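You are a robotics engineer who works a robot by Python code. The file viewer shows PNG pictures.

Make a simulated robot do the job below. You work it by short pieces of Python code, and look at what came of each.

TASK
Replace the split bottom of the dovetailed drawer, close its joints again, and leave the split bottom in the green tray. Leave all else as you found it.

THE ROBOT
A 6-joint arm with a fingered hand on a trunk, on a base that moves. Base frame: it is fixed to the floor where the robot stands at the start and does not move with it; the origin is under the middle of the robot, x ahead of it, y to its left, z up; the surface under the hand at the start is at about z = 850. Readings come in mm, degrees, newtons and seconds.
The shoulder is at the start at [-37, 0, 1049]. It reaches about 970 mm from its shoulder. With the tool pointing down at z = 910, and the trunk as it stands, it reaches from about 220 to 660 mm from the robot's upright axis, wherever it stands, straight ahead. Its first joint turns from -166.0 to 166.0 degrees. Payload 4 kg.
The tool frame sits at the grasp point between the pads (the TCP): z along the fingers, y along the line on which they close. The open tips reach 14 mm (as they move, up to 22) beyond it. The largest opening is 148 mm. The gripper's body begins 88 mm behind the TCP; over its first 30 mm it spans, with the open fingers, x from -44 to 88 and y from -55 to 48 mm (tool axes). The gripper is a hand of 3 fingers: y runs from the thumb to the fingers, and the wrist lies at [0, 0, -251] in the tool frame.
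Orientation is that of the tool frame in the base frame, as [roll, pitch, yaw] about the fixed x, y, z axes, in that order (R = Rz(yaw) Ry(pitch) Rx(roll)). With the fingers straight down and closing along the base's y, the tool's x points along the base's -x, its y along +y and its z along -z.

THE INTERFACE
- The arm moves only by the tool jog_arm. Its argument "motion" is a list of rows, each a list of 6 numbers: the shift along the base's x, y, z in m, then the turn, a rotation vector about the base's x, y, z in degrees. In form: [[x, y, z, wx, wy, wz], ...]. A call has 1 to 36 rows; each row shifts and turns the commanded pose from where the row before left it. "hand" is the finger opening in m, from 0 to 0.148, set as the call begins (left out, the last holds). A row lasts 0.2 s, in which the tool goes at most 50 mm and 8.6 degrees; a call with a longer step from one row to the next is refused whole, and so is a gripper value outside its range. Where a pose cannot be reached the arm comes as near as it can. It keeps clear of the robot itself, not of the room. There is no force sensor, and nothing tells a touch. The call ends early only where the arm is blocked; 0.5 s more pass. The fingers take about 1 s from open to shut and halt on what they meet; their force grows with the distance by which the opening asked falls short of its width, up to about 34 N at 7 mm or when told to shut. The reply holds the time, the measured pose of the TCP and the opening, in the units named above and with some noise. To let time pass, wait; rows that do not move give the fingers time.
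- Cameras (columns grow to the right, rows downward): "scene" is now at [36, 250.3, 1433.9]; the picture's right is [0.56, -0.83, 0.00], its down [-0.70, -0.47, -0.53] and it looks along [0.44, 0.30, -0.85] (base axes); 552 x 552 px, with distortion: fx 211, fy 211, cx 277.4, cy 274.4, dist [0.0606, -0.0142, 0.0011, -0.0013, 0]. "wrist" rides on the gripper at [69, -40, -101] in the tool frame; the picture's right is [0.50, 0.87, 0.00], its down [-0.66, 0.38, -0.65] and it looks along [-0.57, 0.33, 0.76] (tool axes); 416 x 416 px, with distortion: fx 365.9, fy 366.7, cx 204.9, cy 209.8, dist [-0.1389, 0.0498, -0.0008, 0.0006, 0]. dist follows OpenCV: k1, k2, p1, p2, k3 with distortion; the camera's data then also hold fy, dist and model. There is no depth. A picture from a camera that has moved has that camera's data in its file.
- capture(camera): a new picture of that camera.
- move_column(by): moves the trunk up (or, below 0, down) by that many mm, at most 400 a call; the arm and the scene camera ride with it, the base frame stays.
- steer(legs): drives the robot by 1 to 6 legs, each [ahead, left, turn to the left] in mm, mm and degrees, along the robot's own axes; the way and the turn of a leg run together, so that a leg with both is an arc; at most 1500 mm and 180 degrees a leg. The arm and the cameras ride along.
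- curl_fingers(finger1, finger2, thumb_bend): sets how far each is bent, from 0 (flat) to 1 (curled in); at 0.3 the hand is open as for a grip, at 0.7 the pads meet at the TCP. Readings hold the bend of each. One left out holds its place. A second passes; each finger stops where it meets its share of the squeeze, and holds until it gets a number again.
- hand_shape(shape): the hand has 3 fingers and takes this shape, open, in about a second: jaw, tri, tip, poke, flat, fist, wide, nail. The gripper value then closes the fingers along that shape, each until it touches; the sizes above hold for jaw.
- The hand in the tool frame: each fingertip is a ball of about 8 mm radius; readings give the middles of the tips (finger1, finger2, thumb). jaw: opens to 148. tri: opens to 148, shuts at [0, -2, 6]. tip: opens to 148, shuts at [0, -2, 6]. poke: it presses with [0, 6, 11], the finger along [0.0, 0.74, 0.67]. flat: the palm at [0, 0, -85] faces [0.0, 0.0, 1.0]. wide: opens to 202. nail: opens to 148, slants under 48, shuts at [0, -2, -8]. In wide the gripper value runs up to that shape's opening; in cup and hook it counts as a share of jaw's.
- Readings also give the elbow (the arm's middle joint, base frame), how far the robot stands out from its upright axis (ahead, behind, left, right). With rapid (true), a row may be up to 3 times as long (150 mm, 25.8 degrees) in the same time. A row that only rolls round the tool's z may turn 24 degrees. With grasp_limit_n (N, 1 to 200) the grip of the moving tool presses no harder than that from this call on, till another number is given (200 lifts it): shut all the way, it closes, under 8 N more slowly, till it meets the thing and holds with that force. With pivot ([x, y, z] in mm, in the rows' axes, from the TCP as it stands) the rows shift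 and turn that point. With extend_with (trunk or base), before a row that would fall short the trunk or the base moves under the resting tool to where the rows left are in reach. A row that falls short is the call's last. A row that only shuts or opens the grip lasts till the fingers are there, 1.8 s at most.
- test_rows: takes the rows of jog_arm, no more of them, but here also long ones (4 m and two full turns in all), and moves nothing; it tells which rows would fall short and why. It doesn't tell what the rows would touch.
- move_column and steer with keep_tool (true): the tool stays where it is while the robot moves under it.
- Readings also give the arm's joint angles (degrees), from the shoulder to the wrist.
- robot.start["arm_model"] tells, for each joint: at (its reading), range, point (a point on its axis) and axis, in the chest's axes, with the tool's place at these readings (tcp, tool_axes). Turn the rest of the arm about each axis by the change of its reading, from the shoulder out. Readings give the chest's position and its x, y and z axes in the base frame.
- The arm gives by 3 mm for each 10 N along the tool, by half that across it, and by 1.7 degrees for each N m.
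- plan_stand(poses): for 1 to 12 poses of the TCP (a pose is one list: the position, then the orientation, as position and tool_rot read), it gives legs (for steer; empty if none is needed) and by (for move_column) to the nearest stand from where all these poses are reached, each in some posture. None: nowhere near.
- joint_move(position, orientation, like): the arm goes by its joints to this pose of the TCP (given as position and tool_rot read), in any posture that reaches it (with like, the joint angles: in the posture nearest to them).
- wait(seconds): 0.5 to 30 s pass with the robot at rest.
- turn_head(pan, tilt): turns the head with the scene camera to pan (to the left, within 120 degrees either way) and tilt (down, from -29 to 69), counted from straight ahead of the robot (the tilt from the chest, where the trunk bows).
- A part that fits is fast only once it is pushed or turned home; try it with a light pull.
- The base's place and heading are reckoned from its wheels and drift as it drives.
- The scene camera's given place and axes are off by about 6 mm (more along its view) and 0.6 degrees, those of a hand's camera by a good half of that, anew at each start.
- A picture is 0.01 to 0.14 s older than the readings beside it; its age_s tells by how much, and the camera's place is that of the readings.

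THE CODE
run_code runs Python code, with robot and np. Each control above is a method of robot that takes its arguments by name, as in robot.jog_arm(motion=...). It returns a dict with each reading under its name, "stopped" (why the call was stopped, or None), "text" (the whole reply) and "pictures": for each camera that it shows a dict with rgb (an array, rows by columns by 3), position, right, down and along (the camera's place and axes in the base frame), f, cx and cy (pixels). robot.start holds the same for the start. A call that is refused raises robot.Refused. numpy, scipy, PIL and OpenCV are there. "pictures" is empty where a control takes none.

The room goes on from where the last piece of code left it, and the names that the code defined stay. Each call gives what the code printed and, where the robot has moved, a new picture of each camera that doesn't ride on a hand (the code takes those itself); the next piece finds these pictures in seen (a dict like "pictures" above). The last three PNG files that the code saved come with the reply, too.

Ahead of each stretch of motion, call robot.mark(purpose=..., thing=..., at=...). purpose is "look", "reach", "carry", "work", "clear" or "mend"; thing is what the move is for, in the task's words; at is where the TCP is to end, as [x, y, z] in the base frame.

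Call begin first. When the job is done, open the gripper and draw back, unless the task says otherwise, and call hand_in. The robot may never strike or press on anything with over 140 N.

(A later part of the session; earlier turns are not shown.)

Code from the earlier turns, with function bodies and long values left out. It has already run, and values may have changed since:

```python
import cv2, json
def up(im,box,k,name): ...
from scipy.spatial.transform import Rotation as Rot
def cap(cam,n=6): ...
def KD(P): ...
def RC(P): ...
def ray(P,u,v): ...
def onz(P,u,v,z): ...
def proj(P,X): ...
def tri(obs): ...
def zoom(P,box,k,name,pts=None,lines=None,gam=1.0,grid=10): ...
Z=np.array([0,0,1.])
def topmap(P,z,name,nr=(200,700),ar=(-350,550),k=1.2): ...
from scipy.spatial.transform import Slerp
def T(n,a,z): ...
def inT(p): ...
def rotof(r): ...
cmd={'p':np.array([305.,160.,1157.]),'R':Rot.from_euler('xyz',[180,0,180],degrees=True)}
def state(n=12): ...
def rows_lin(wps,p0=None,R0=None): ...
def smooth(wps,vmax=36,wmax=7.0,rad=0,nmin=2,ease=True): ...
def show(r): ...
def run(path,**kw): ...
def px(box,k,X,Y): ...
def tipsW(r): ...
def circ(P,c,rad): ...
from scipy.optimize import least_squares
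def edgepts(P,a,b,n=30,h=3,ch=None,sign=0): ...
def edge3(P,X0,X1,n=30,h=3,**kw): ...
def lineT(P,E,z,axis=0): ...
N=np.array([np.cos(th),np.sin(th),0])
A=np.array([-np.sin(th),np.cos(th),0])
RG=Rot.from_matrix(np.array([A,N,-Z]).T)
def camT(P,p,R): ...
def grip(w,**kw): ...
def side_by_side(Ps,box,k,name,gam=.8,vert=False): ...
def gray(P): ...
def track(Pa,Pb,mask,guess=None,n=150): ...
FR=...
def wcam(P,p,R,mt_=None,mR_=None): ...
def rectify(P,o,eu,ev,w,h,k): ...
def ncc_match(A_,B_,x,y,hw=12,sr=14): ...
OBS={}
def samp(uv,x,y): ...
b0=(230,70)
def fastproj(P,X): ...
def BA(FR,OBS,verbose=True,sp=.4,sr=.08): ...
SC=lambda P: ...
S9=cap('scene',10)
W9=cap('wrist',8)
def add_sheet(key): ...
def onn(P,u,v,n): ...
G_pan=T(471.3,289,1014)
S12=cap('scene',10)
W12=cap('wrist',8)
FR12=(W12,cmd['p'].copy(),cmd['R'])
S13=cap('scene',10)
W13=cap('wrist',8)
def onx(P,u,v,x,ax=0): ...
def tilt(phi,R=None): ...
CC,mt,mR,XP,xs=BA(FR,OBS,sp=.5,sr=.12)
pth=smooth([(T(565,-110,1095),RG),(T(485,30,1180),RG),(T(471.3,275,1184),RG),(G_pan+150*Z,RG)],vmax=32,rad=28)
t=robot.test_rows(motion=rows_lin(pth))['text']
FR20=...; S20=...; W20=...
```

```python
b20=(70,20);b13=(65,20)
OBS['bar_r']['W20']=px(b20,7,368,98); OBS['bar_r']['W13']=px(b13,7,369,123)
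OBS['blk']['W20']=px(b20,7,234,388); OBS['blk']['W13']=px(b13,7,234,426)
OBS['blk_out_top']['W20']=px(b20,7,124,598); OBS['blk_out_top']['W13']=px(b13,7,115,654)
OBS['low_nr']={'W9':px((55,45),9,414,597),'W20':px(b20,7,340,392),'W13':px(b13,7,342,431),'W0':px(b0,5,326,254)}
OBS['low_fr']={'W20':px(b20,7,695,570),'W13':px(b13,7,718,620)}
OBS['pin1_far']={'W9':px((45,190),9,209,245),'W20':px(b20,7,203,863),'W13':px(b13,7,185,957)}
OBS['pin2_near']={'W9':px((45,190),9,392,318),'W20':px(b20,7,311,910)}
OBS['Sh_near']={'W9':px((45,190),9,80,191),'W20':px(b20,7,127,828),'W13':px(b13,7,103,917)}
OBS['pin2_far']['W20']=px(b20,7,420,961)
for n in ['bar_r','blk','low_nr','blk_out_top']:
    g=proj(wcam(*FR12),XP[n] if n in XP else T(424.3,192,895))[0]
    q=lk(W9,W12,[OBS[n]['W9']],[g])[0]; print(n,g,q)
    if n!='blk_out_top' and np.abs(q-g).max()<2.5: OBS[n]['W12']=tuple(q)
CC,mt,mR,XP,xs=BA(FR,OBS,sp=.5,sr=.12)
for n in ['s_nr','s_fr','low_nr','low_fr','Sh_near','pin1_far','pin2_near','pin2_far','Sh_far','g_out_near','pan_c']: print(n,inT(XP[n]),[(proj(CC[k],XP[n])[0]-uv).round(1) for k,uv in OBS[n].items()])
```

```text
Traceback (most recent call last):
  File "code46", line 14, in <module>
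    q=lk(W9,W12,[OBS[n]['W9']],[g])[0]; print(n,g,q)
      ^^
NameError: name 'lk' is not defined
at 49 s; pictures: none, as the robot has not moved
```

```python
def lk(Pa,Pb,pts,guess,win=11):
    q=np.array(pts,np.float32)[:,None]; q0=np.array(guess,np.float32)[:,None].copy()
    ga=gray(Pa).astype(float);gb=gray(Pb).astype(float); gb=np.clip(gb*ga.mean()/gb.mean(),0,255)
    q2,st,er=cv2.calcOpticalFlowPyrLK(ga.astype(np.uint8),gb.astype(np.uint8),q,q0,winSize=(win,win),maxLevel=0,flags=cv2.OPTFLOW_USE_INITIAL_FLOW)
    return q2[:,0]
for n in ['bar_r','blk','low_nr']:
    g=proj(wcam(*FR12),XP[n] if n in XP else T(424.3,192,895))[0]
    q=lk(W9,W12,[OBS[n]['W9']],[g])[0]; print(n,g,q)
    if np.abs(q-g).max()<2.5: OBS[n]['W12']=tuple(q)
CC,mt,mR,XP,xs=BA(FR,OBS,sp=.5,sr=.12)
for n in ['s_nr','s_fr','low_nr','low_fr','Sh_near','pin1_far','pin2_near','pin2_far','Sh_far','g_out_near','pan_c']: print(n,inT(XP[n]),[(proj(CC[k],XP[n])[0]-uv).round(1) for k,uv in OBS[n].items()])
```

```text
bar_r [88.32 81.41] [88.27 80.79]
blk [ 67.72 131.48] [ 67.88 131.02]
low_nr [ 86.66 134.79] [ 86.6  134.21]
mount [-2.37  1.2   3.55 -0.09 -0.35 -0.1 ] +- [0.72 0.82 1.37 0.09 0.08 0.13]
scene [-0.12  4.67  1.96 -0.09 -0.54 -0.44]
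W0 [-0.06  0.12 -0.31  0.02  0.02  0.11] 0.05609877348172887
W1 [-0.13  1.14  0.46 -0.11  0.1  -0.07] 0.05441774581180425
W2 [-0.25 -0.05 -0.36  0.13 -0.3   0.03] 0.05238642907721669
W5 [ 0.21  0.34  0.49  0.09 -0.21  0.08] 0.04537903617364236
W6 [-0.51 -0.16 -0.1   0.01  0.08  0.01] 0.09129798982723969
W9 [-0.29 -1.01  0.06 -0.13  0.13  0.04] 0.0500319352187546
W10 [ 0.45 -0.24 -0.2  -0.1   0.04  0.01] 0.03469208719190675
W13 [ 0.29 -0.2   0.37 -0.08 -0.01  0.04] 0.0605918030446162
W15 [ 0.25  0.03 -0.02  0.06  0.01 -0.02] 0.07973880143234169
W20 [-0.11  0.04 -0.53  0.12  0.2  -0.19] 0.0576133271207766
W12 [ 0.15 -0.06  0.13 -0.04 -0.04  0.01] 0.049714392806322394
s_nr [ 424.49  191.74 1033.28] [array([-0. ,  0.2]), array([-0.3,  0. ]), array([ 0.1, -0.1])]
s_fr [ 482.88  191.97 1033.51] [array([-0.1,  0.1]), array([ 0. , -0.1]), array([-0.1,  0. ]), array([-0. , -0.2])]
low_nr [424.06 190.72 892.79] [array([-0.2, -0.1]), array([-0. , -0.1]), array([0. , 0.1]), array([-0.4,  2. ]), array([ 0. , -0.1])]
low_fr [481.62 195.78 903.25] [array([0.3, 0. ]), array([-0.2, -0. ])]
Sh_near [ 424.91  191.18 1020.18] [array([-0.1, -0.1]), array([-0.1, -0.1]), array([0.2, 0.2])]
pin1_far [ 433.8   191.01 1020.28] [array([-0.,  0.]), array([-0.1,  0.1]), array([ 0.1, -0.1])]
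pin2_near [ 446.43  191.99 1021.28] [array([0., 0.]), array([-0., -0.])]
pin2_far [ 459.83  192.25 1021.61] [array([-0.1,  0.3]), array([-0.1, -0.1]), array([ 0.5, -0.1])]
Sh_far [ 482.28  192.18 1021.41] [array([0.1, 0. ]), array([-0.1, -0. ])]
g_out_near [ 466.34  187.34 1021.2 ] [array([-0.3, -0.1]), array([0.2, 0. ])]
pan_c [ 469.33  198.62 1026.25] [array([0., 0.]), array([-0., -0.])]
at 49 s; pictures: none, as the robot has not moved
```

```python
def meas(P,X0,X1,n,h,**kw):
    X=np.linspace(X0,X1,n); uv=fastproj(P,X); d=fastproj(P,X+(np.array(X1)-np.array(X0))*1e-3)-uv
    H,Wd=P['rgb'].shape[:2]; out=[]
    for i in range(n):
        if 3<uv[i,0]<Wd-4 and 3<uv[i,1]<H-4: out.append((i/(n-1),edgepts(P,uv[i],uv[i]+d[i],1,h,**kw)[0]))
    return np.array([o_[0] for o_ in out]),np.array([o_[1] for o_ in out])
def edist(P,X0,X1,t,uv):
    X=X0+t[:,None]*(X1-X0); a=fastproj(P,X); d=fastproj(P,X+(X1-X0)*1e-3)-a; d/=np.linalg.norm(d,axis=1)[:,None]
    return (uv-a)[:,0]*-d[:,1]+(uv-a)[:,1]*d[:,0]
BT=np.array([N,A,Z]).T
def place(x,o_):   # object coords (n,a,z) about origin o_, x = shift(n,a,z), rot about (n,a,z) in degrees
    R=Rot.from_rotvec(x[3:],degrees=True).as_matrix()
    return lambda q: BT@(o_+x[:3]+R@np.array(q,float))
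def fitobj(edges,pts,o_,x0,hs=(4,2.2,1.8),prior=None,show_=True):
    x=np.array(x0,float)
    for h in hs:
        f=place(x,o_); M=[(P,a,b,w,*meas(P,f(a),f(b),n,h*hk,**kw)) for P,a,b,n,w,hk,kw in edges]
        def res(y):
            g=place(y,o_); out=[w*edist(P,g(a),g(b),t,uv) for P,a,b,w,t,uv in M if len(t)]
            out+=[w*(fastproj(P,g(q))[0]-uv) for P,q,uv,w in pts]
            if prior is not None: out.append((y-prior[0])/prior[1]*.2)
            return np.concatenate(out)
        sol=least_squares(res,x,loss='soft_l1',f_scale=.25); x=sol.x
    g=place(x,o_)
    if show_: print('  res',[(round(float(np.median(edist(P,g(a),g(b),t,uv))),2),round(float(np.std(edist(P,g(a),g(b),t,uv))),2)) for P,a,b,w,t,uv in M if len(t)],[(fastproj(P,g(q))[0]-uv).round(1) for P,q,uv,w in pts])
    return x,M
Lh=102.2; RB=dict(ch=[1,0,-1])
def pan_edges(Pw,Ps,lowrange=(-52,25),full=True):
    E=[(Pw,(0.9,-86,135),(0.9,-38,135),16,1,1,{}),(Pw,(0.9,18,135),(0.9,62,135),16,1,1,{}),
       (Pw,(-2,-Lh,122),(-2,-Lh,85),14,1,1,{}),(Pw,(-2,lowrange[0],3),(-2,lowrange[1],3),24,1,1,{})]
    if Ps is not None:
        E+=[(Ps,(0,Lh,120),(0,Lh,25),14,.7,.6,RB),(Ps,(0,-Lh,120),(0,-Lh,25),14,.7,.6,RB),
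            (Ps,(0,85,135),(0,25,135),10,.5,.6,RB),(Ps,(0,-50,135),(0,-85,135),8,.5,.6,RB)]
        if full: E+=[(Ps,(0,80,0),(0,-80,0),20,.7,.6,RB)]
    return E
def draw(P,f,edges,box,k,name):
    zoom(P,box,k,name,lines=[fastproj(P,np.linspace(f(a),f(b),8)) for Q,a,b,*_ in edges if Q is P],grid=0)
o13=np.array([468.4,290,890.3+128]); o20=o13+[0,0,22]; o12=o13-[0,0,103]
c13=px((95,255),7,86,597); c12=px((90,300),12,180,477); c20=px((90,300),12,828-540,512)
Ps13=SC(S13);Ps20=SC(S20)
E13=pan_edges(CC['W13'],Ps13); x13,_=fitobj(E13,[(CC['W13'],(0.9,-Lh+10,135),c13,2)],o13,np.zeros(6)); print('13',x13)
E12=pan_edges(CC['W12'],None); x12,_=fitobj(E12,[(CC['W12'],(0.9,-Lh+10,135),c12,2)],o12,x13,prior=(x13,np.array([2,.3,.3,.1,1,1]))); print('12',x12)
E20=pan_edges(CC['W20'],Ps20); x20,_=fitobj(E20,[(CC['W20'],(0.9,-Lh+10,135),c20,2)],o20,x13+[2,0,0,0,0,1.5],hs=(6,3,2,1.8)); print('20',x20)
draw(CC['W20'],place(x20,o20),E20,(80,0,380,360),3,'a.png'); draw(Ps20,place(x20,o20),E20,(240,160,370,270),8,'b.png')
# groove lines
for k in ('W13','W20'):
    P=CC[k]
    for g in (465.9,470.8):
        t,uv=meas(P,T(g,200,895),T(g,290,895),20,1.8); Q=inT(np.array([onz(P,*u,895) for u in uv])); c=np.polyfit(Q[:,1]-290,Q[:,0],1)
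        t,uv=meas(P,T(g,191.8,915),T(g,191.8,985),14,1.8); Q2=inT(np.array([P['position']+ray(P,*u)*(191.8-P['position']@A)/(ray(P,*u)@A) for u in uv])); c2=np.polyfit(Q2[:,2]-1021,Q2[:,0],1)
        print(k,g,'low: n@290',c[1].round(2),'deg',np.degrees(c[0]).round(2),'n@192',np.polyval(c,-98).round(2),'| vert: n@top',c2[1].round(2),'deg',np.degrees(c2[0]).round(2))
```

```text
res [(-0.18, 0.13), (-0.02, 0.44), (0.29, 0.29), (-0.1, 0.68), (-0.06, 0.16), (-0.08, 0.24), (-0.14, 0.12), (-0.71, 0.04), (-0.01, 0.12)] [array([ 0. , -7.3])]
13 [-2.08  4.36  1.63  2.67  0.66  1.67]
  res [(0.47, 0.52), (-0.35, 0.66), (0.12, 0.24), (-0.21, 0.89)] [array([0.9, 0. ])]
12 [-4.7   4.27  4.24  1.24  1.49  1.53]
  res [(-0.11, 0.12), (-0.02, 0.44), (0.12, 0.09), (-0.01, 0.27), (0.07, 0.05), (-0.03, 0.03), (-0.03, 0.06), (-0.03, 0.03), (0.13, 0.03)] [array([ 0.1, -0.3])]
20 [ 1.69  0.36  0.46 -0.4   0.3   1.56]
W13 465.9 low: n@290 465.81 deg -0.01 n@192 465.82 | vert: n@top 466.4 deg 0.13
W13 470.8 low: n@290 471.2 deg 0.04 n@192 471.14 | vert: n@top 470.01 deg -0.54
W20 465.9 low: n@290 465.59 deg -0.04 n@192 465.66 | vert: n@top 465.68 deg -0.28
W20 470.8 low: n@290 471.02 deg -0.06 n@192 471.12 | vert: n@top 470.81 deg 0.17
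at 49 s; pictures: a.png, b.png
```

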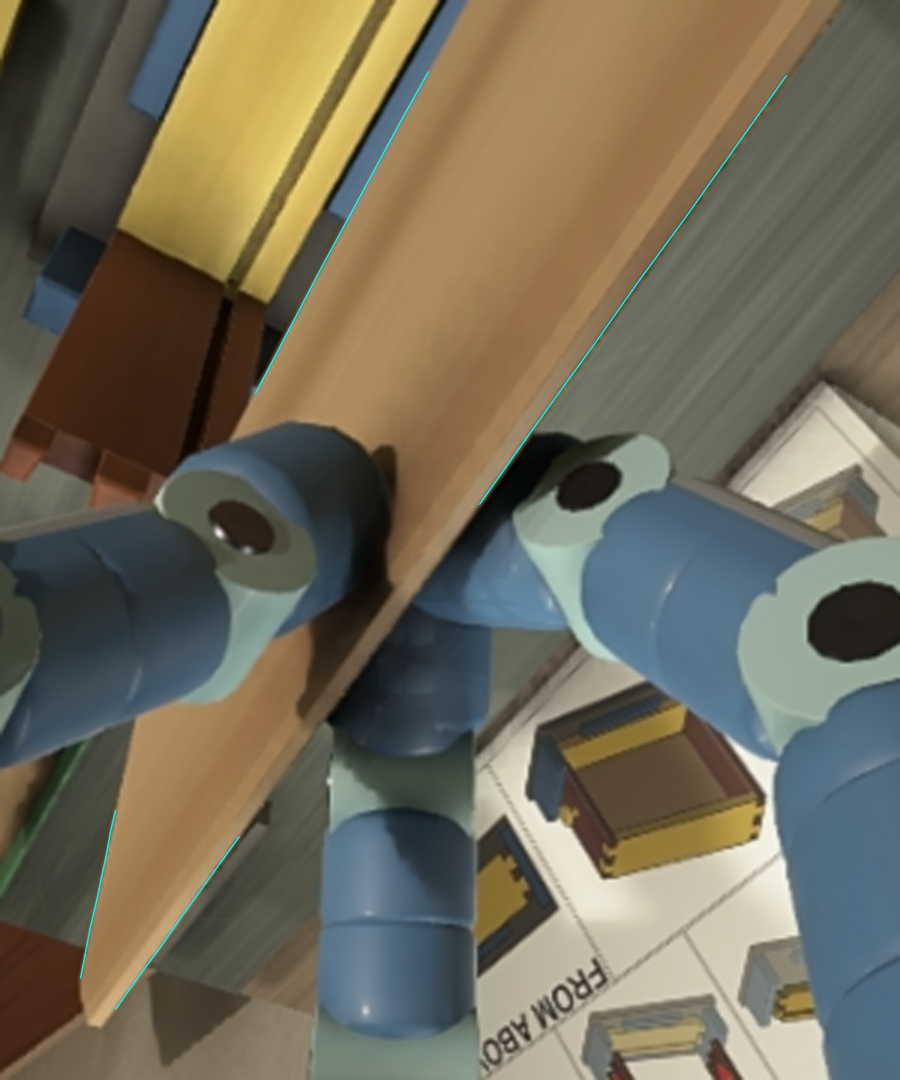

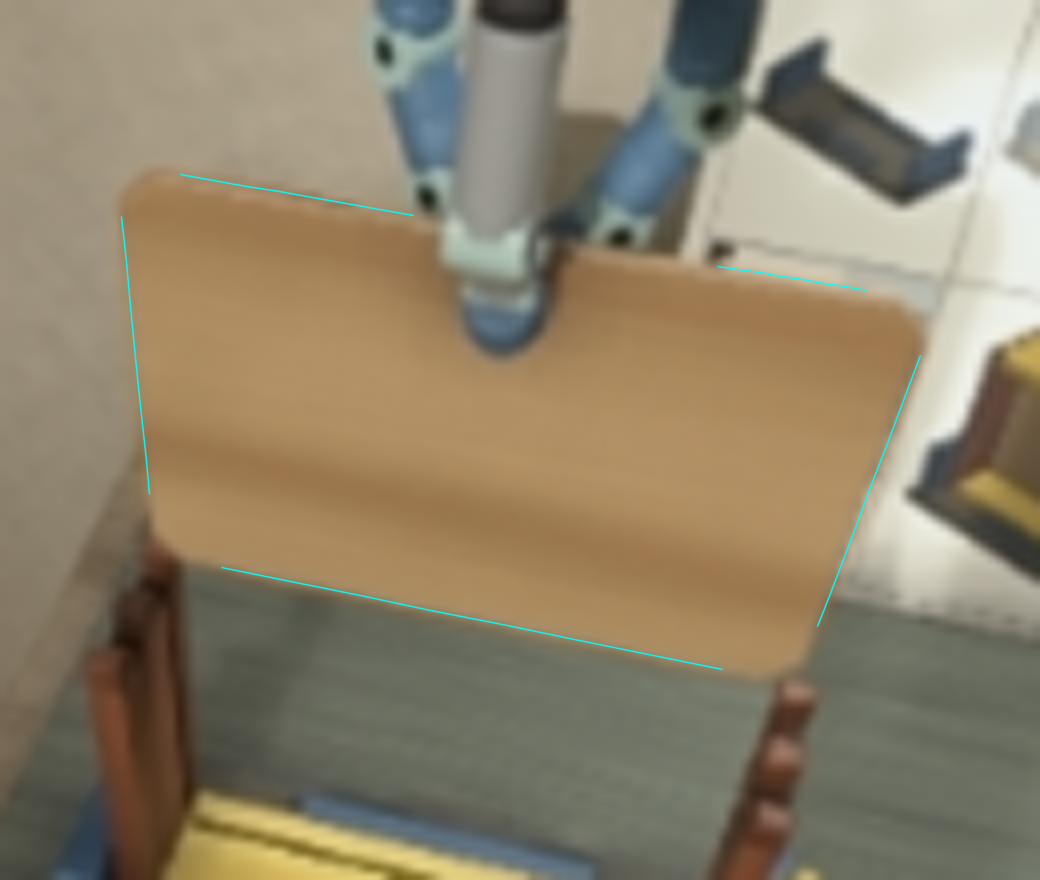

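```python
def pe13(Pw,Ps):
    E=pan_edges(Pw,Ps); E[3]=(Pw,(-2,-68,3),(-2,-45,3),12,1,1,{}); E.append((Pw,(-2,-36,3),(-2,-15,3),10,1,.7,dict(ch=[1,0,0],sign=1))); return E
E13=pe13(CC['W13'],Ps13)
x13,_=fitobj(E13,[(CC['W13'],(0.9,-Lh+10,135),c13,2)],o13,np.zeros(6),hs=(2.5,2,1.8),prior=(np.zeros(6),np.array([2,2,2,1,1,1]))); print('13',x13)
draw(CC['W13'],place(x13,o13),E13,(80,0,380,360),3,'a.png'); draw(Ps13,place(x13,o13),E13,(240,160,370,270),8,'b.png')
E12=pan_edges(CC['W12'],SC(S12),full=True); E12=[e for i,e in enumerate(E12) if i not in (4,5)]
x12,_=fitobj(E12,[(CC['W12'],(0.9,-Lh+10,135),c12,2)],o12,np.zeros(6),hs=(2.5,2,1.8),prior=(np.zeros(6),np.array([2,1,1,.3,1,1]))); print('12',x12)
draw(CC['W12'],place(x12,o12),E12,(80,0,380,360),3,'c.png')
```

```text
res [(-0.24, 0.3), (-0.05, 0.47), (0.33, 0.3), (-0.27, 0.13), (-0.03, 0.13), (-0.09, 0.21), (-0.25, 0.1), (-0.69, 0.05), (-0.01, 0.1), (0.23, 0.18)] [array([ 0.1, -7.3])]
13 [-1.39  3.56  0.88  2.    0.5   1.39]
  res [(-0.04, 0.19), (0.0, 0.34), (0.44, 0.39), (-0.05, 0.31), (-0.22, 0.06), (-0.54, 0.03), (0.01, 0.1)] [array([ 0.2, -7.7])]
12 [-0.72  5.74  1.5   1.95 -0.08  0.74]
at 49 s; pictures: a.png, b.png, c.png
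```

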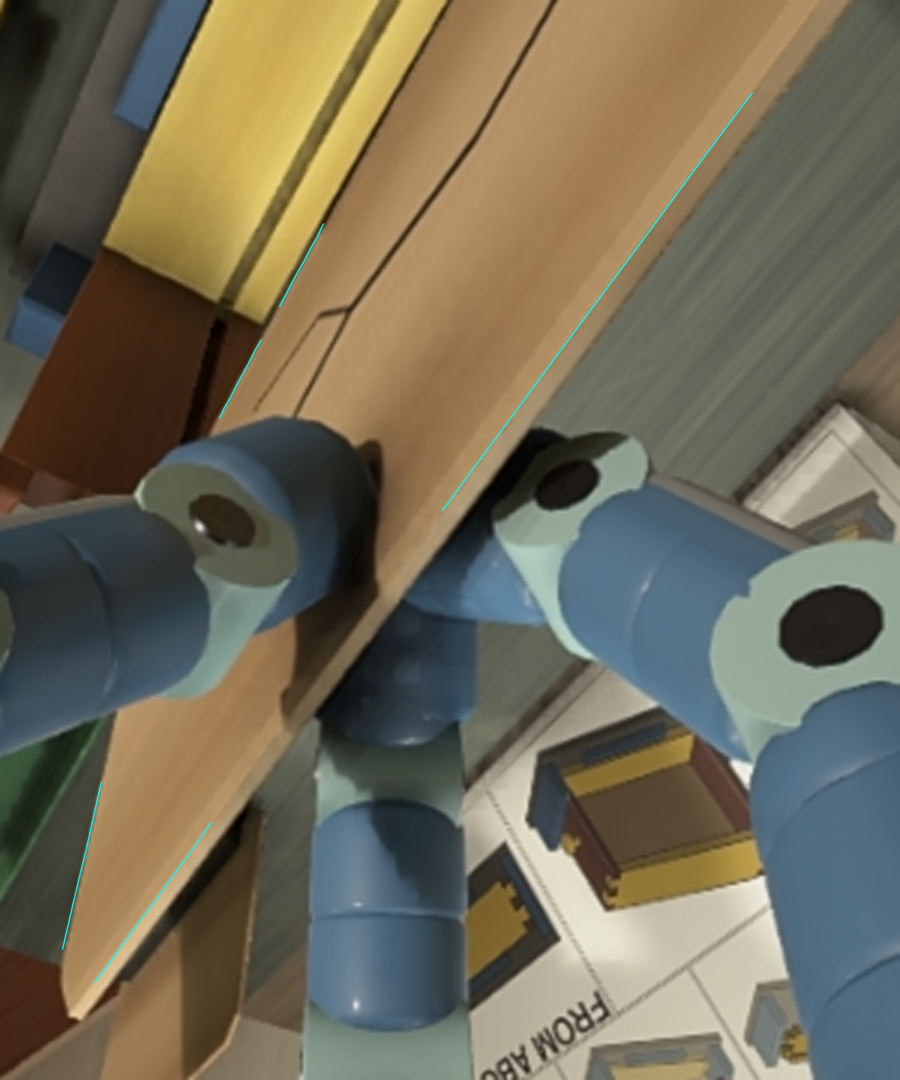

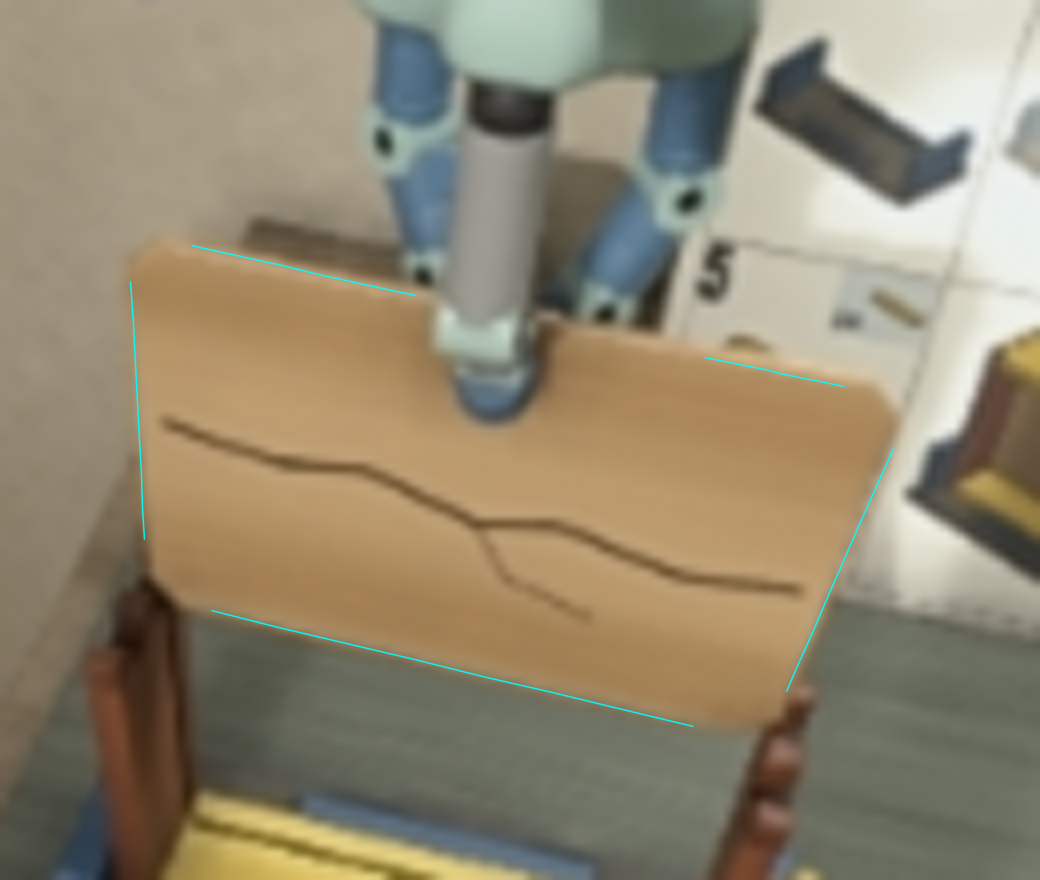

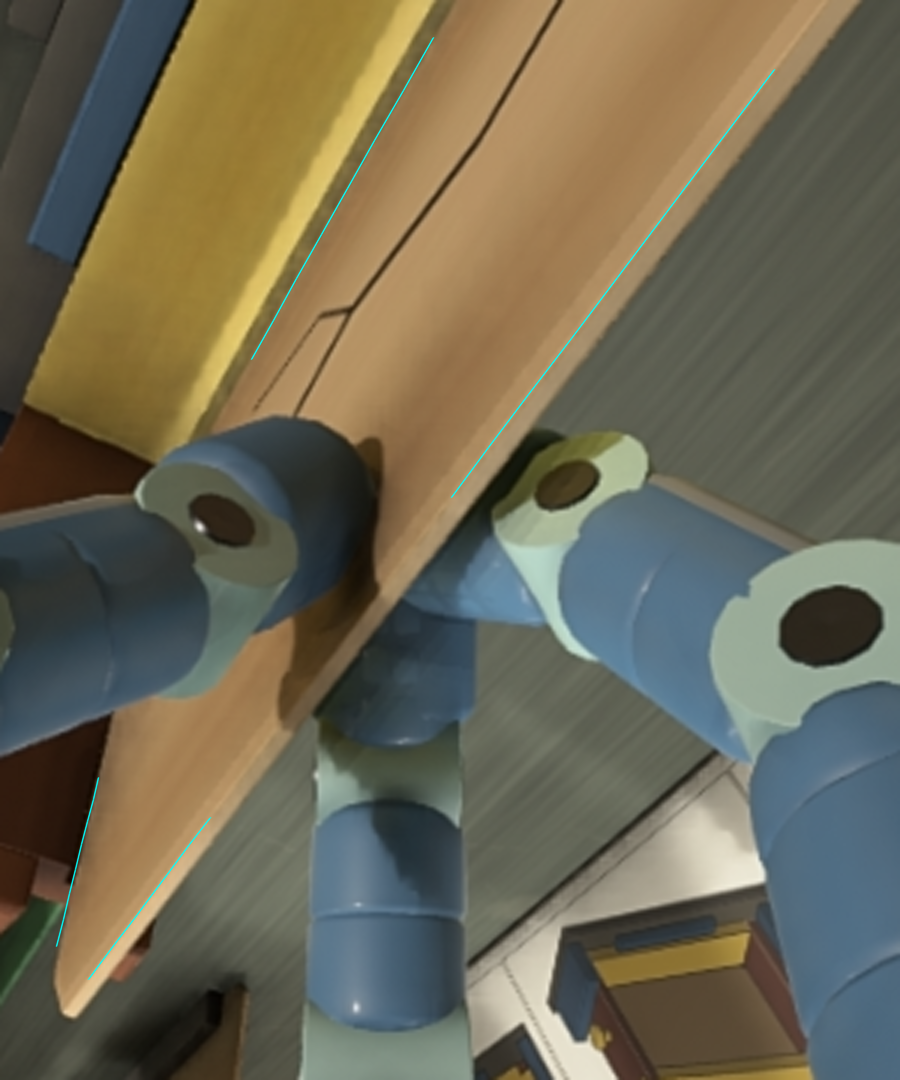

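```python
def rb(E):
    E=list(E)
    for i in (0,1): E[i]=(*E[i][:6],dict(ch=[1,0,-.5],sign=0))
    return E
E13=rb(pe13(CC['W13'],Ps13))
x13,_=fitobj(E13,[(CC['W13'],(0.9,-Lh+10,135),c13,2)],o13,np.array([0,.3,.5,-.3,.7,0]),hs=(7,3,2,1.8)); print('13',x13)
draw(CC['W13'],place(x13,o13),E13,(80,0,380,360),3,'a.png')
E12=rb(pan_edges(CC['W12'],SC(S12),full=True)); E12=[e for i,e in enumerate(E12) if i not in (4,5)]
x12,_=fitobj(E12,[(CC['W12'],(0.9,-Lh+10,135),c12,2)],o12,x13,hs=(3,2,1.8),prior=(x13,np.array([2,1,1,.3,1,1]))); print('12',x12)
E20=rb(E20); x20,_=fitobj(E20,[(CC['W20'],(0.9,-Lh+10,135),c20,2)],o20,x20,hs=(2,1.8)); print('20',x20)
```

```text
res [(-0.03, 0.08), (-0.1, 0.3), (0.12, 0.11), (-0.19, 0.11), (0.08, 0.04), (-0.06, 0.06), (-0.01, 0.04), (-0.07, 0.19), (0.16, 0.03), (0.18, 0.1)] [array([ 0.2, -0.1])]
13 [-1.55  1.68  2.86  0.54  1.06  0.96]
  res [(-0.07, 0.07), (0.04, 0.18), (0.15, 0.08), (-0.04, 0.2), (-0.05, 0.04), (-0.12, 0.02), (0.08, 0.06)] [array([ 0.2, -0.1])]
12 [-0.85  1.06  2.27  0.88  0.74  0.43]
  res [(-0.08, 0.12), (-0.09, 0.37), (0.12, 0.09), (-0.01, 0.27), (0.07, 0.05), (-0.03, 0.03), (-0.05, 0.06), (-0.03, 0.03), (0.13, 0.03)] [array([ 0.1, -0.3])]
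20 [ 1.69  0.32  0.45 -0.41  0.3   1.57]
at 49 s; pictures: a.png
```

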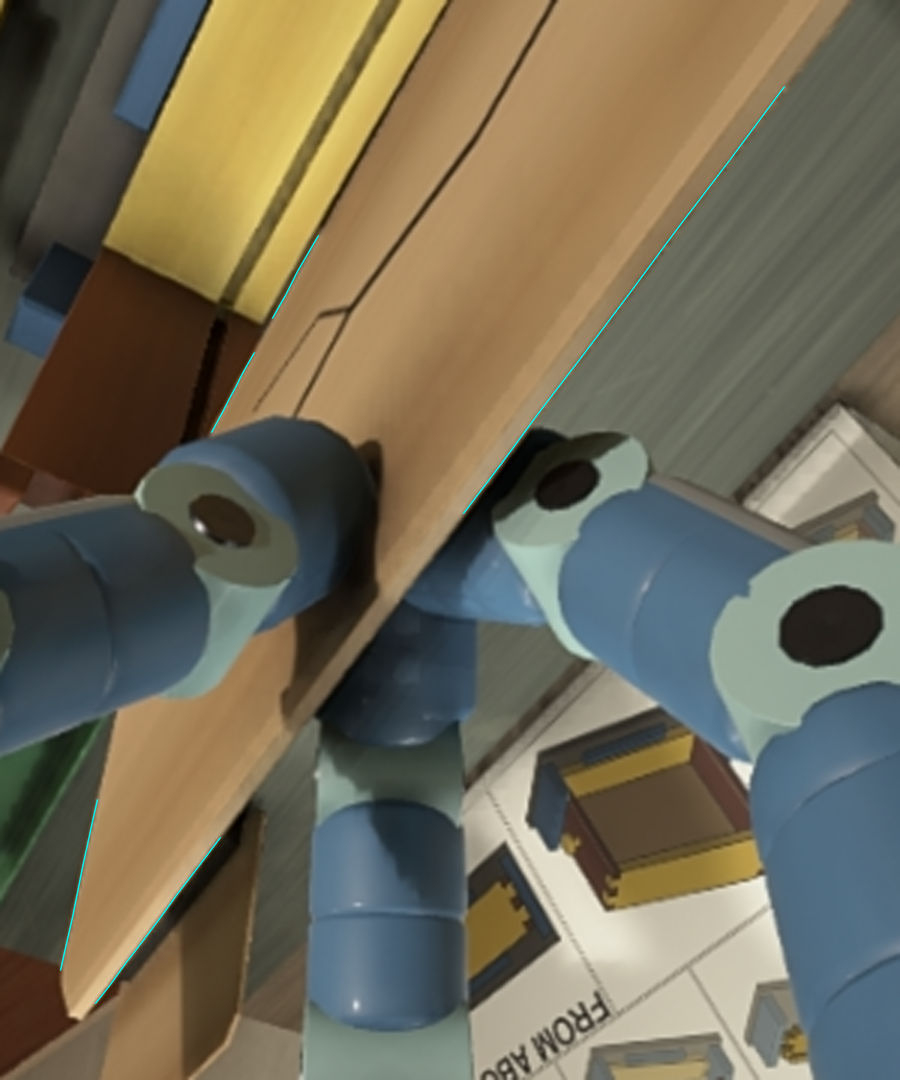

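```python
Ps=SC(S9)
for a_,b_ in [((468.4,375,1025.3),(468.4,320,1025.3)),((468.4,270,1025.3),(468.4,205,1025.3))]:
    t,uv=meas(Ps,T(*a_),T(*b_),12,1.5,**RB); print('seated top edge z',np.mean([onn(Ps,*u,468.4)[2] for u in uv]))
def correct(x,o_,dz=0,gain=1):
    """tool pose that brings the fitted object (offset x about o_) to its nominal pose, shifted by dz"""
    Rc=Rot.from_rotvec(-gain*(BT@x[3:]),degrees=True); c=BT@(o_+x[:3]); tgt=BT@(o_+x[:3]*(1-gain))+dz*Z
    return tgt+Rc.apply(cmd['p']-c),Rc*cmd['R']
xx=x20.copy(); xx[1]=0.2; xx[3]=-0.35; xx[5]=1.5
p_,R_=correct(xx,o20,dz=-19)   # lower edge to z=1021.3
print(inT(p_),(R_*RG.inv()).as_rotvec(degrees=True))
Rmid=Slerp([0,1],Rot.concatenate([cmd['R'],R_]))
p0_=cmd['p'].copy()
pth=[]
for f,g in ((.4,.12),(.85,.35),(1,.65),(1,.88),(1,1)):
    q=p0_+(p_-p0_)*f; q[2]=p0_[2]+(p_[2]-p0_[2])*g; pth.append((q,Rmid(f)))
r=run(pth)
r21=r;S21=cap('scene',20);W21=cap('wrist',10); FR21=(W21,cmd['p'].copy(),cmd['R'])
zoom(W21,(0,0,416,416),2.5,'a.png',grid=20,gam=.9)
zoom(S21,(240,160,370,310),7,'b.png')
side_by_side([W20,W21],(90,300,135,350),12,'c.png')
```

```text
seated top edge z 1026.4139928343195
seated top edge z 1026.2499350872963
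[ 468.92  288.02 1144.55] [ 0.42 -0.19 -1.5 ]
t 50.1 posT [ 470.44  287.08 1142.3 ] cmdT [ 468.92  288.02 1144.55] roterr [-0.24 -0.07  0.05] w 4.1 tips [[5.9, 5.1, 2.6], [-3.7, 4.9, 4.1], [-0.3, -7.4, 4.7]] stopped None j [-50.3, 25.1, 0.0, 56.0, -7.8, 91.9, 34.6] chest [-66.5, -1.0, 1054.2]
at 50 s; pictures: scene, a.png, b.png, c.png
```

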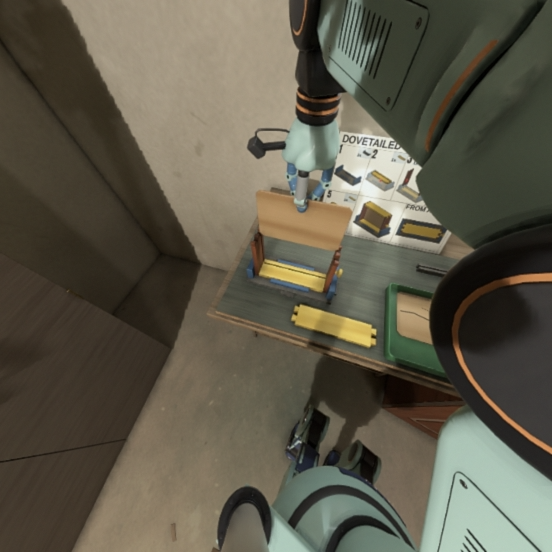

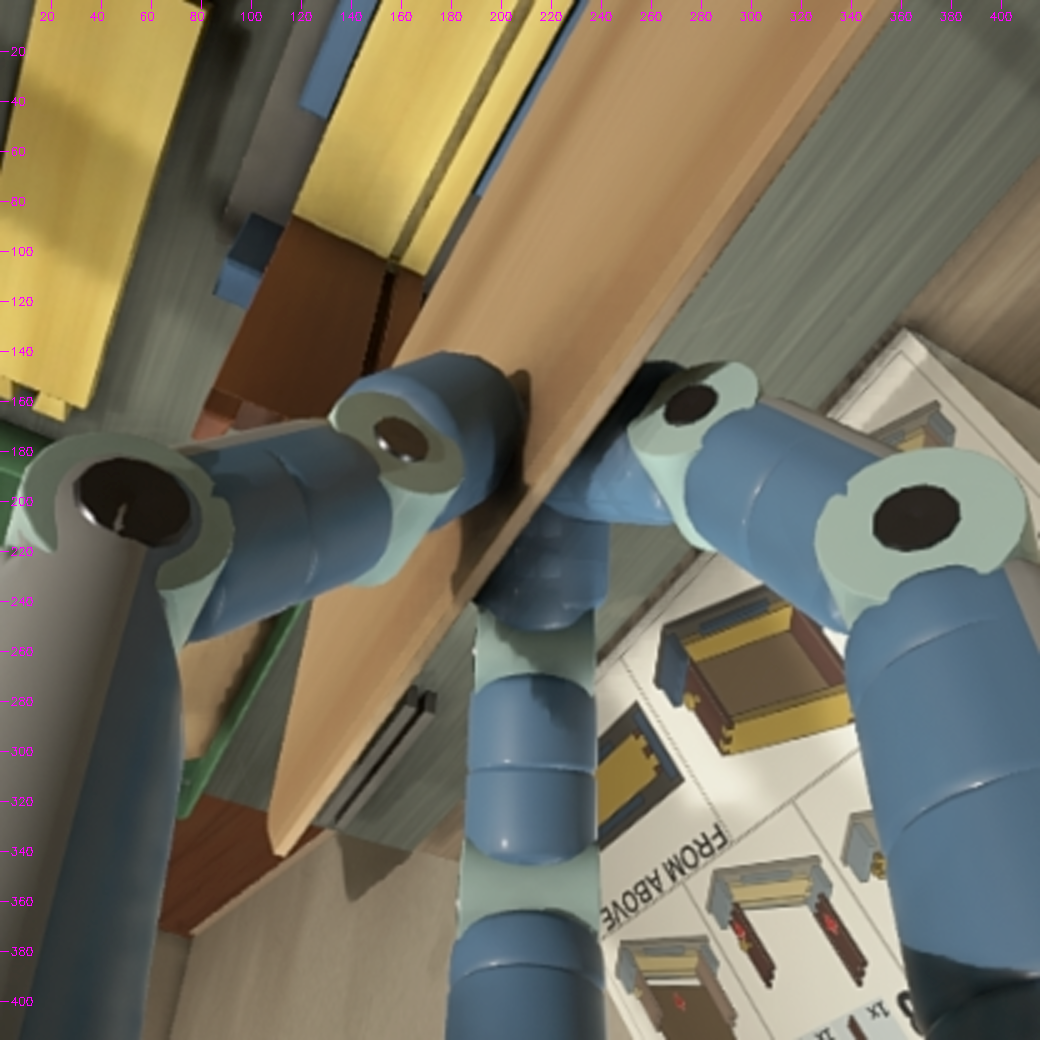

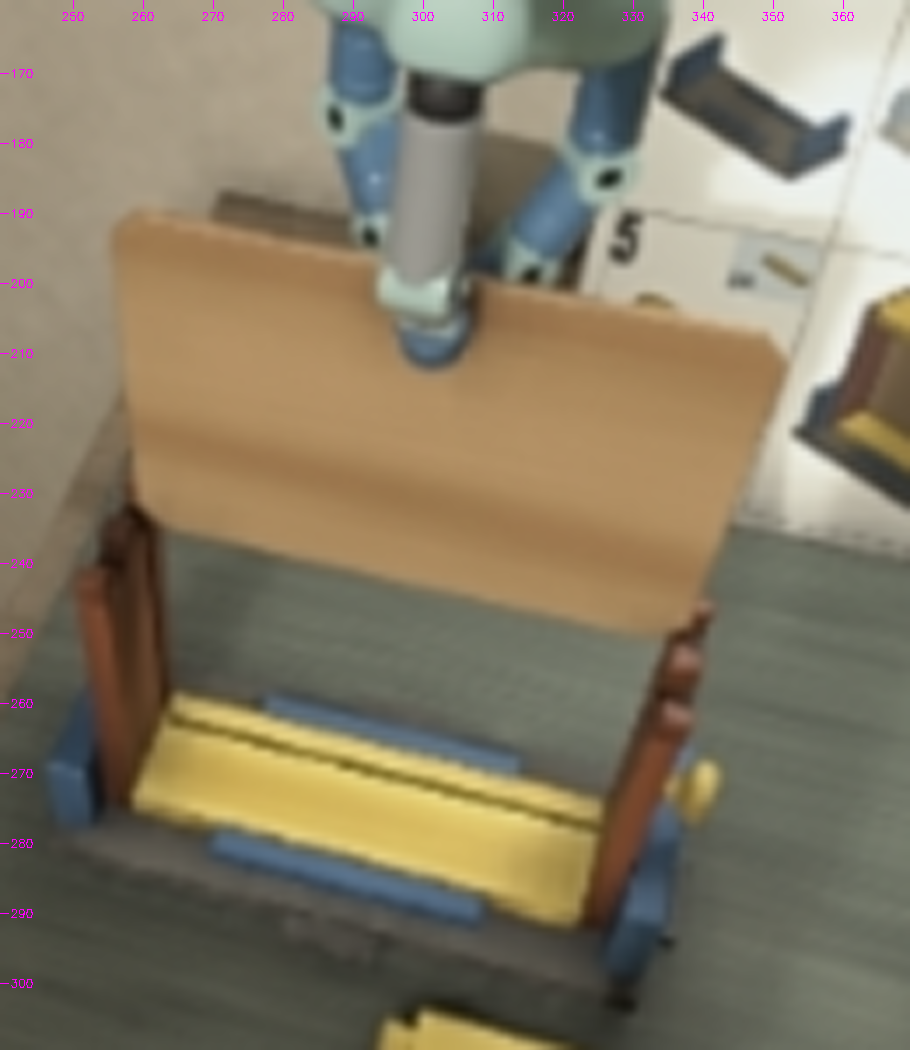

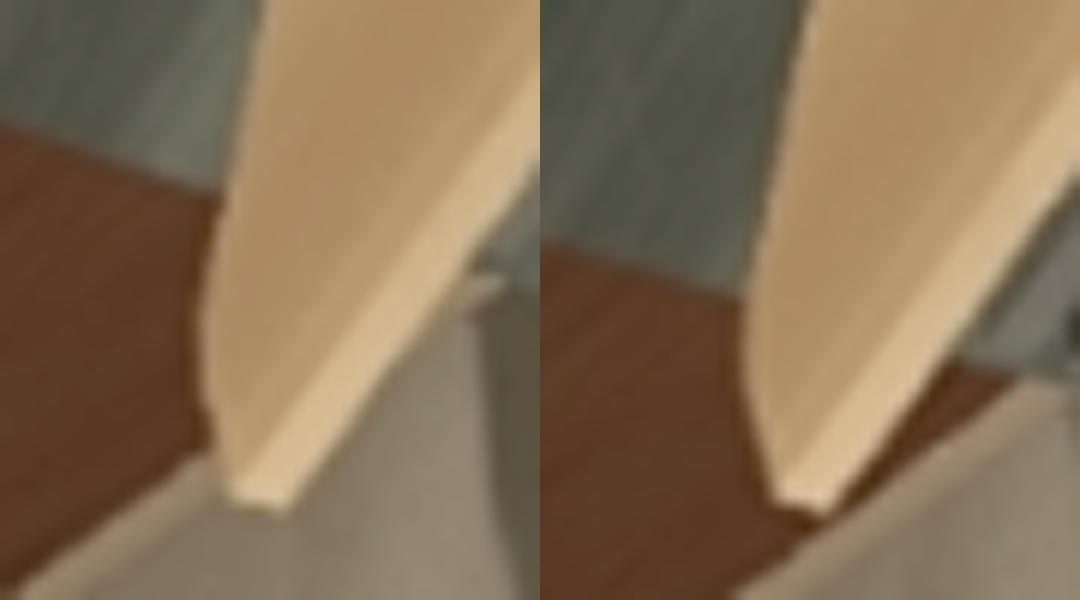

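```python
def locate(key,fr,ref,extra=(),verbose=True):
    """camera pose of a new wrist frame from the sheet marks and tracked marks"""
    FRs=FR; FR[key]=fr; n=add_sheet(key); P0=wcam(*fr)
    for nm in extra:
        g=fastproj(P0,XP[nm])[0]+(np.array(OBS[nm][ref])-fastproj(CC[ref],XP[nm])[0])
        q=lk(FR[ref][0],fr[0],[OBS[nm][ref]],[g])[0]
        if np.abs(q-g).max()<3: OBS[nm][key]=tuple(q)
    nm=[k for k in OBS if key in OBS[k]]; X=np.array([XP[k] for k in nm]); uv=np.array([OBS[k][key] for k in nm])
    for i,k in enumerate(nm):
        if k in extra: uv[i]-=np.array(OBS[k][ref])-fastproj(CC[ref],XP[k])[0]
    cam=lambda d: wcam(fr[0],fr[1]+BT@d[:3],Rot.from_rotvec(BT@d[3:],degrees=True)*fr[2])
    sol=least_squares(lambda d: np.r_[(fastproj(cam(d),X)-uv).ravel(),d[:3]/.8*.15,d[3:]/.2*.15],np.zeros(6),loss='soft_l1',f_scale=.2)
    CC[key]=cam(sol.x)
    if verbose: print(key,n,len(nm),'hand offset',sol.x,'res',np.median(np.abs(fastproj(CC[key],X)-uv)))
    return CC[key]
def grooves(P):
    for g in (465.7,471.0):
        t,uv=meas(P,T(g,200,895),T(g,290,895),20,1.8); Q=inT(np.array([onz(P,*u,895) for u in uv])); c=np.polyfit(Q[:,1]-290,Q[:,0],1)
        t,uv=meas(P,T(g,191.8,915),T(g,191.8,985),14,1.8); Q2=inT(np.array([P['position']+ray(P,*u)*(191.8-P['position']@A)/(ray(P,*u)@A) for u in uv])); c2=np.polyfit(Q2[:,2]-1021,Q2[:,0],1)
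        print(g,'low: n@290',c[1].round(2),'deg',np.degrees(c[0]).round(2),'| vert: n@top',c2[1].round(2),'deg',np.degrees(c2[0]).round(2))
P=locate('W21',FR21,'W20',['bar_r','blk','low_nr','low_fr','Sh_near','pin1_far'])
grooves(P)
o21=o20-[0,0,19]
E21=rb(pan_edges(P,SC(S21))); x21,_=fitobj(E21,[(P,(0.9,-Lh+10,135),c20,2)],o21,np.zeros(6),hs=(4,2.5,1.8)); print('21',x21)
```

```text
W21 21 27 hand offset [-0.15  0.18 -0.58  0.04 -0.02  0.08] res 0.04824495709556231
465.7 low: n@290 465.6 deg -0.06 | vert: n@top 466.22 deg 0.12
471.0 low: n@290 471.0 deg -0.06 | vert: n@top 470.45 deg -0.19
  res [(-0.06, 0.13), (0.05, 0.32), (0.12, 0.24), (-0.1, 1.35), (-0.09, 0.24), (0.06, 0.27), (0.57, 0.13), (-0.16, 0.18), (-0.04, 0.11)] [array([0.4, 0. ])]
21 [-2.59  2.12  2.1   1.81  0.69  1.35]
at 50 s; pictures: none, as the robot has not moved
```

```python
def carry(x,o_,Pa,Pb,o2):
    Ra=np.array([Pa['right'],Pa['down'],Pa['along']]).T; Rb=np.array([Pb['right'],Pb['down'],Pb['along']]).T
    D=Rb@Ra.T; c=D@(BT@(o_+x[:3])-Pa['position'])+Pb['position']
    R=BT.T@D@BT@Rot.from_rotvec(x[3:],degrees=True).as_matrix()
    return np.r_[BT.T@c-o2,Rot.from_matrix(R).as_rotvec(degrees=True)]
x21p=carry(x20,o20,CC['W20'],P,o21); print('carried',x21p)
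x21,_=fitobj(E21,[(P,(0.9,-Lh+10,135),c20,2)],o21,x21p,hs=(1.8,1.6)); print('21',x21)
draw(P,place(x21,o21),E21,(130,0,260,160),6,'a.png')
```

```text
carried [ 0.31 -0.09 -0.05 -0.2  -0.17  0.34]
  res [(-0.03, 0.13), (-0.02, 0.35), (0.09, 0.08), (-0.01, 0.19), (0.07, 0.03), (-0.05, 0.02), (-0.08, 0.05), (-0.07, 0.18), (0.1, 0.03)] [array([ 0.4, -0. ])]
21 [ 0.27 -0.09  0.05 -0.2  -0.15  0.45]
at 50 s; pictures: a.png
```

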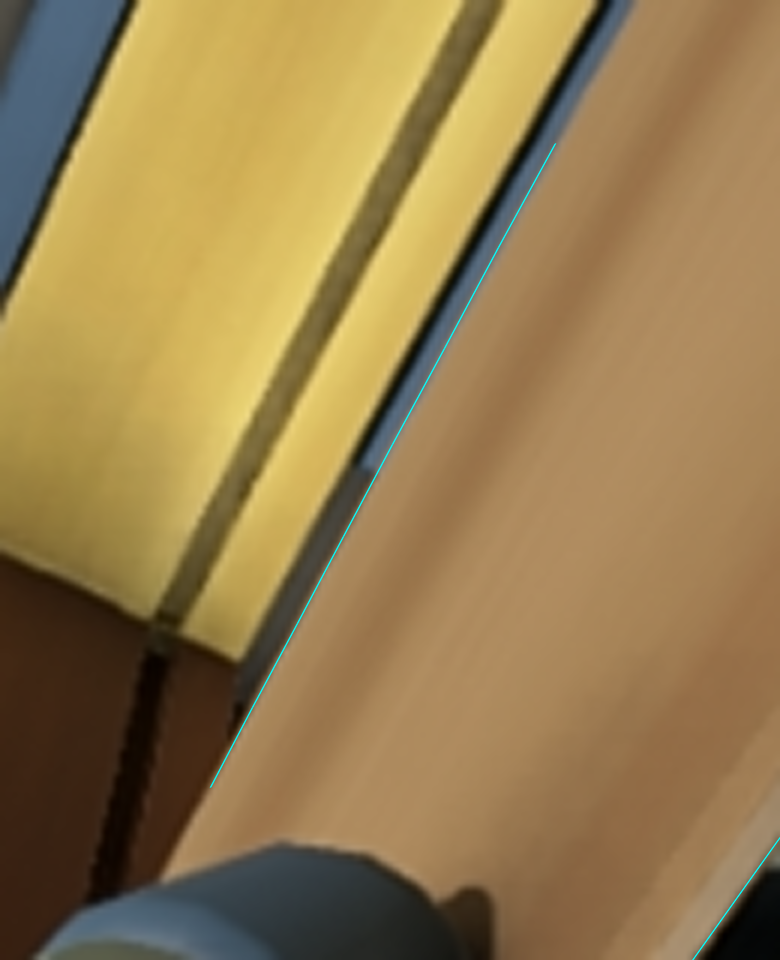

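```python
xx=np.array([0.38,-0.1,0,-0.15,-0.1,0.32]); P_in,R_in=correct(xx,o21)
print(inT(P_in),(R_in*RG.inv()).as_rotvec(degrees=True))
robot.mark(purpose='work',thing='new bottom',at=[float(x) for x in P_in-131*Z])
r=run([(P_in-dz*Z,R_in) for dz in (0.7,2,4,6,8,10,12.5,15,18)])
r22=r;S22=cap('scene',20);W22=cap('wrist',10); FR22=(W22,cmd['p'].copy(),cmd['R'])
P=locate('W22',FR22,'W21' if 'W21' in CC else 'W20',['bar_r','blk','low_nr'])
grooves(P)
o22=o21-[0,0,18]
zoom(W22,(0,0,416,416),2.5,'a.png',grid=20,gam=.9)
zoom(S22,(240,170,370,310),7,'b.png')
side_by_side([W21,W22],(90,300,135,350),12,'c.png')
```

```text
[ 468.75  287.8  1144.54] [ 0.53 -0.05 -1.82]
t 52.3 posT [ 469.26  287.32 1126.3 ] cmdT [ 468.75  287.8  1126.54] roterr [-0.02  0.09 -0.03] w 4.1 tips [[5.9, 5.1, 2.6], [-3.7, 4.9, 4.1], [-0.3, -7.4, 4.7]] stopped None j [-49.9, 24.6, 0.0, 59.9, -7.5, 88.4, 35.0] chest [-66.5, -0.9, 1054.2]
W22 21 24 hand offset [ 0.44  0.66 -1.21  0.18  0.01  0.06] res 0.036420264550542925
465.7 low: n@290 465.91 deg -0.03 | vert: n@top 465.03 deg -0.87
471.0 low: n@290 471.31 deg 0.02 | vert: n@top 470.19 deg -0.36
at 52 s; pictures: scene, a.png, b.png, c.png
```

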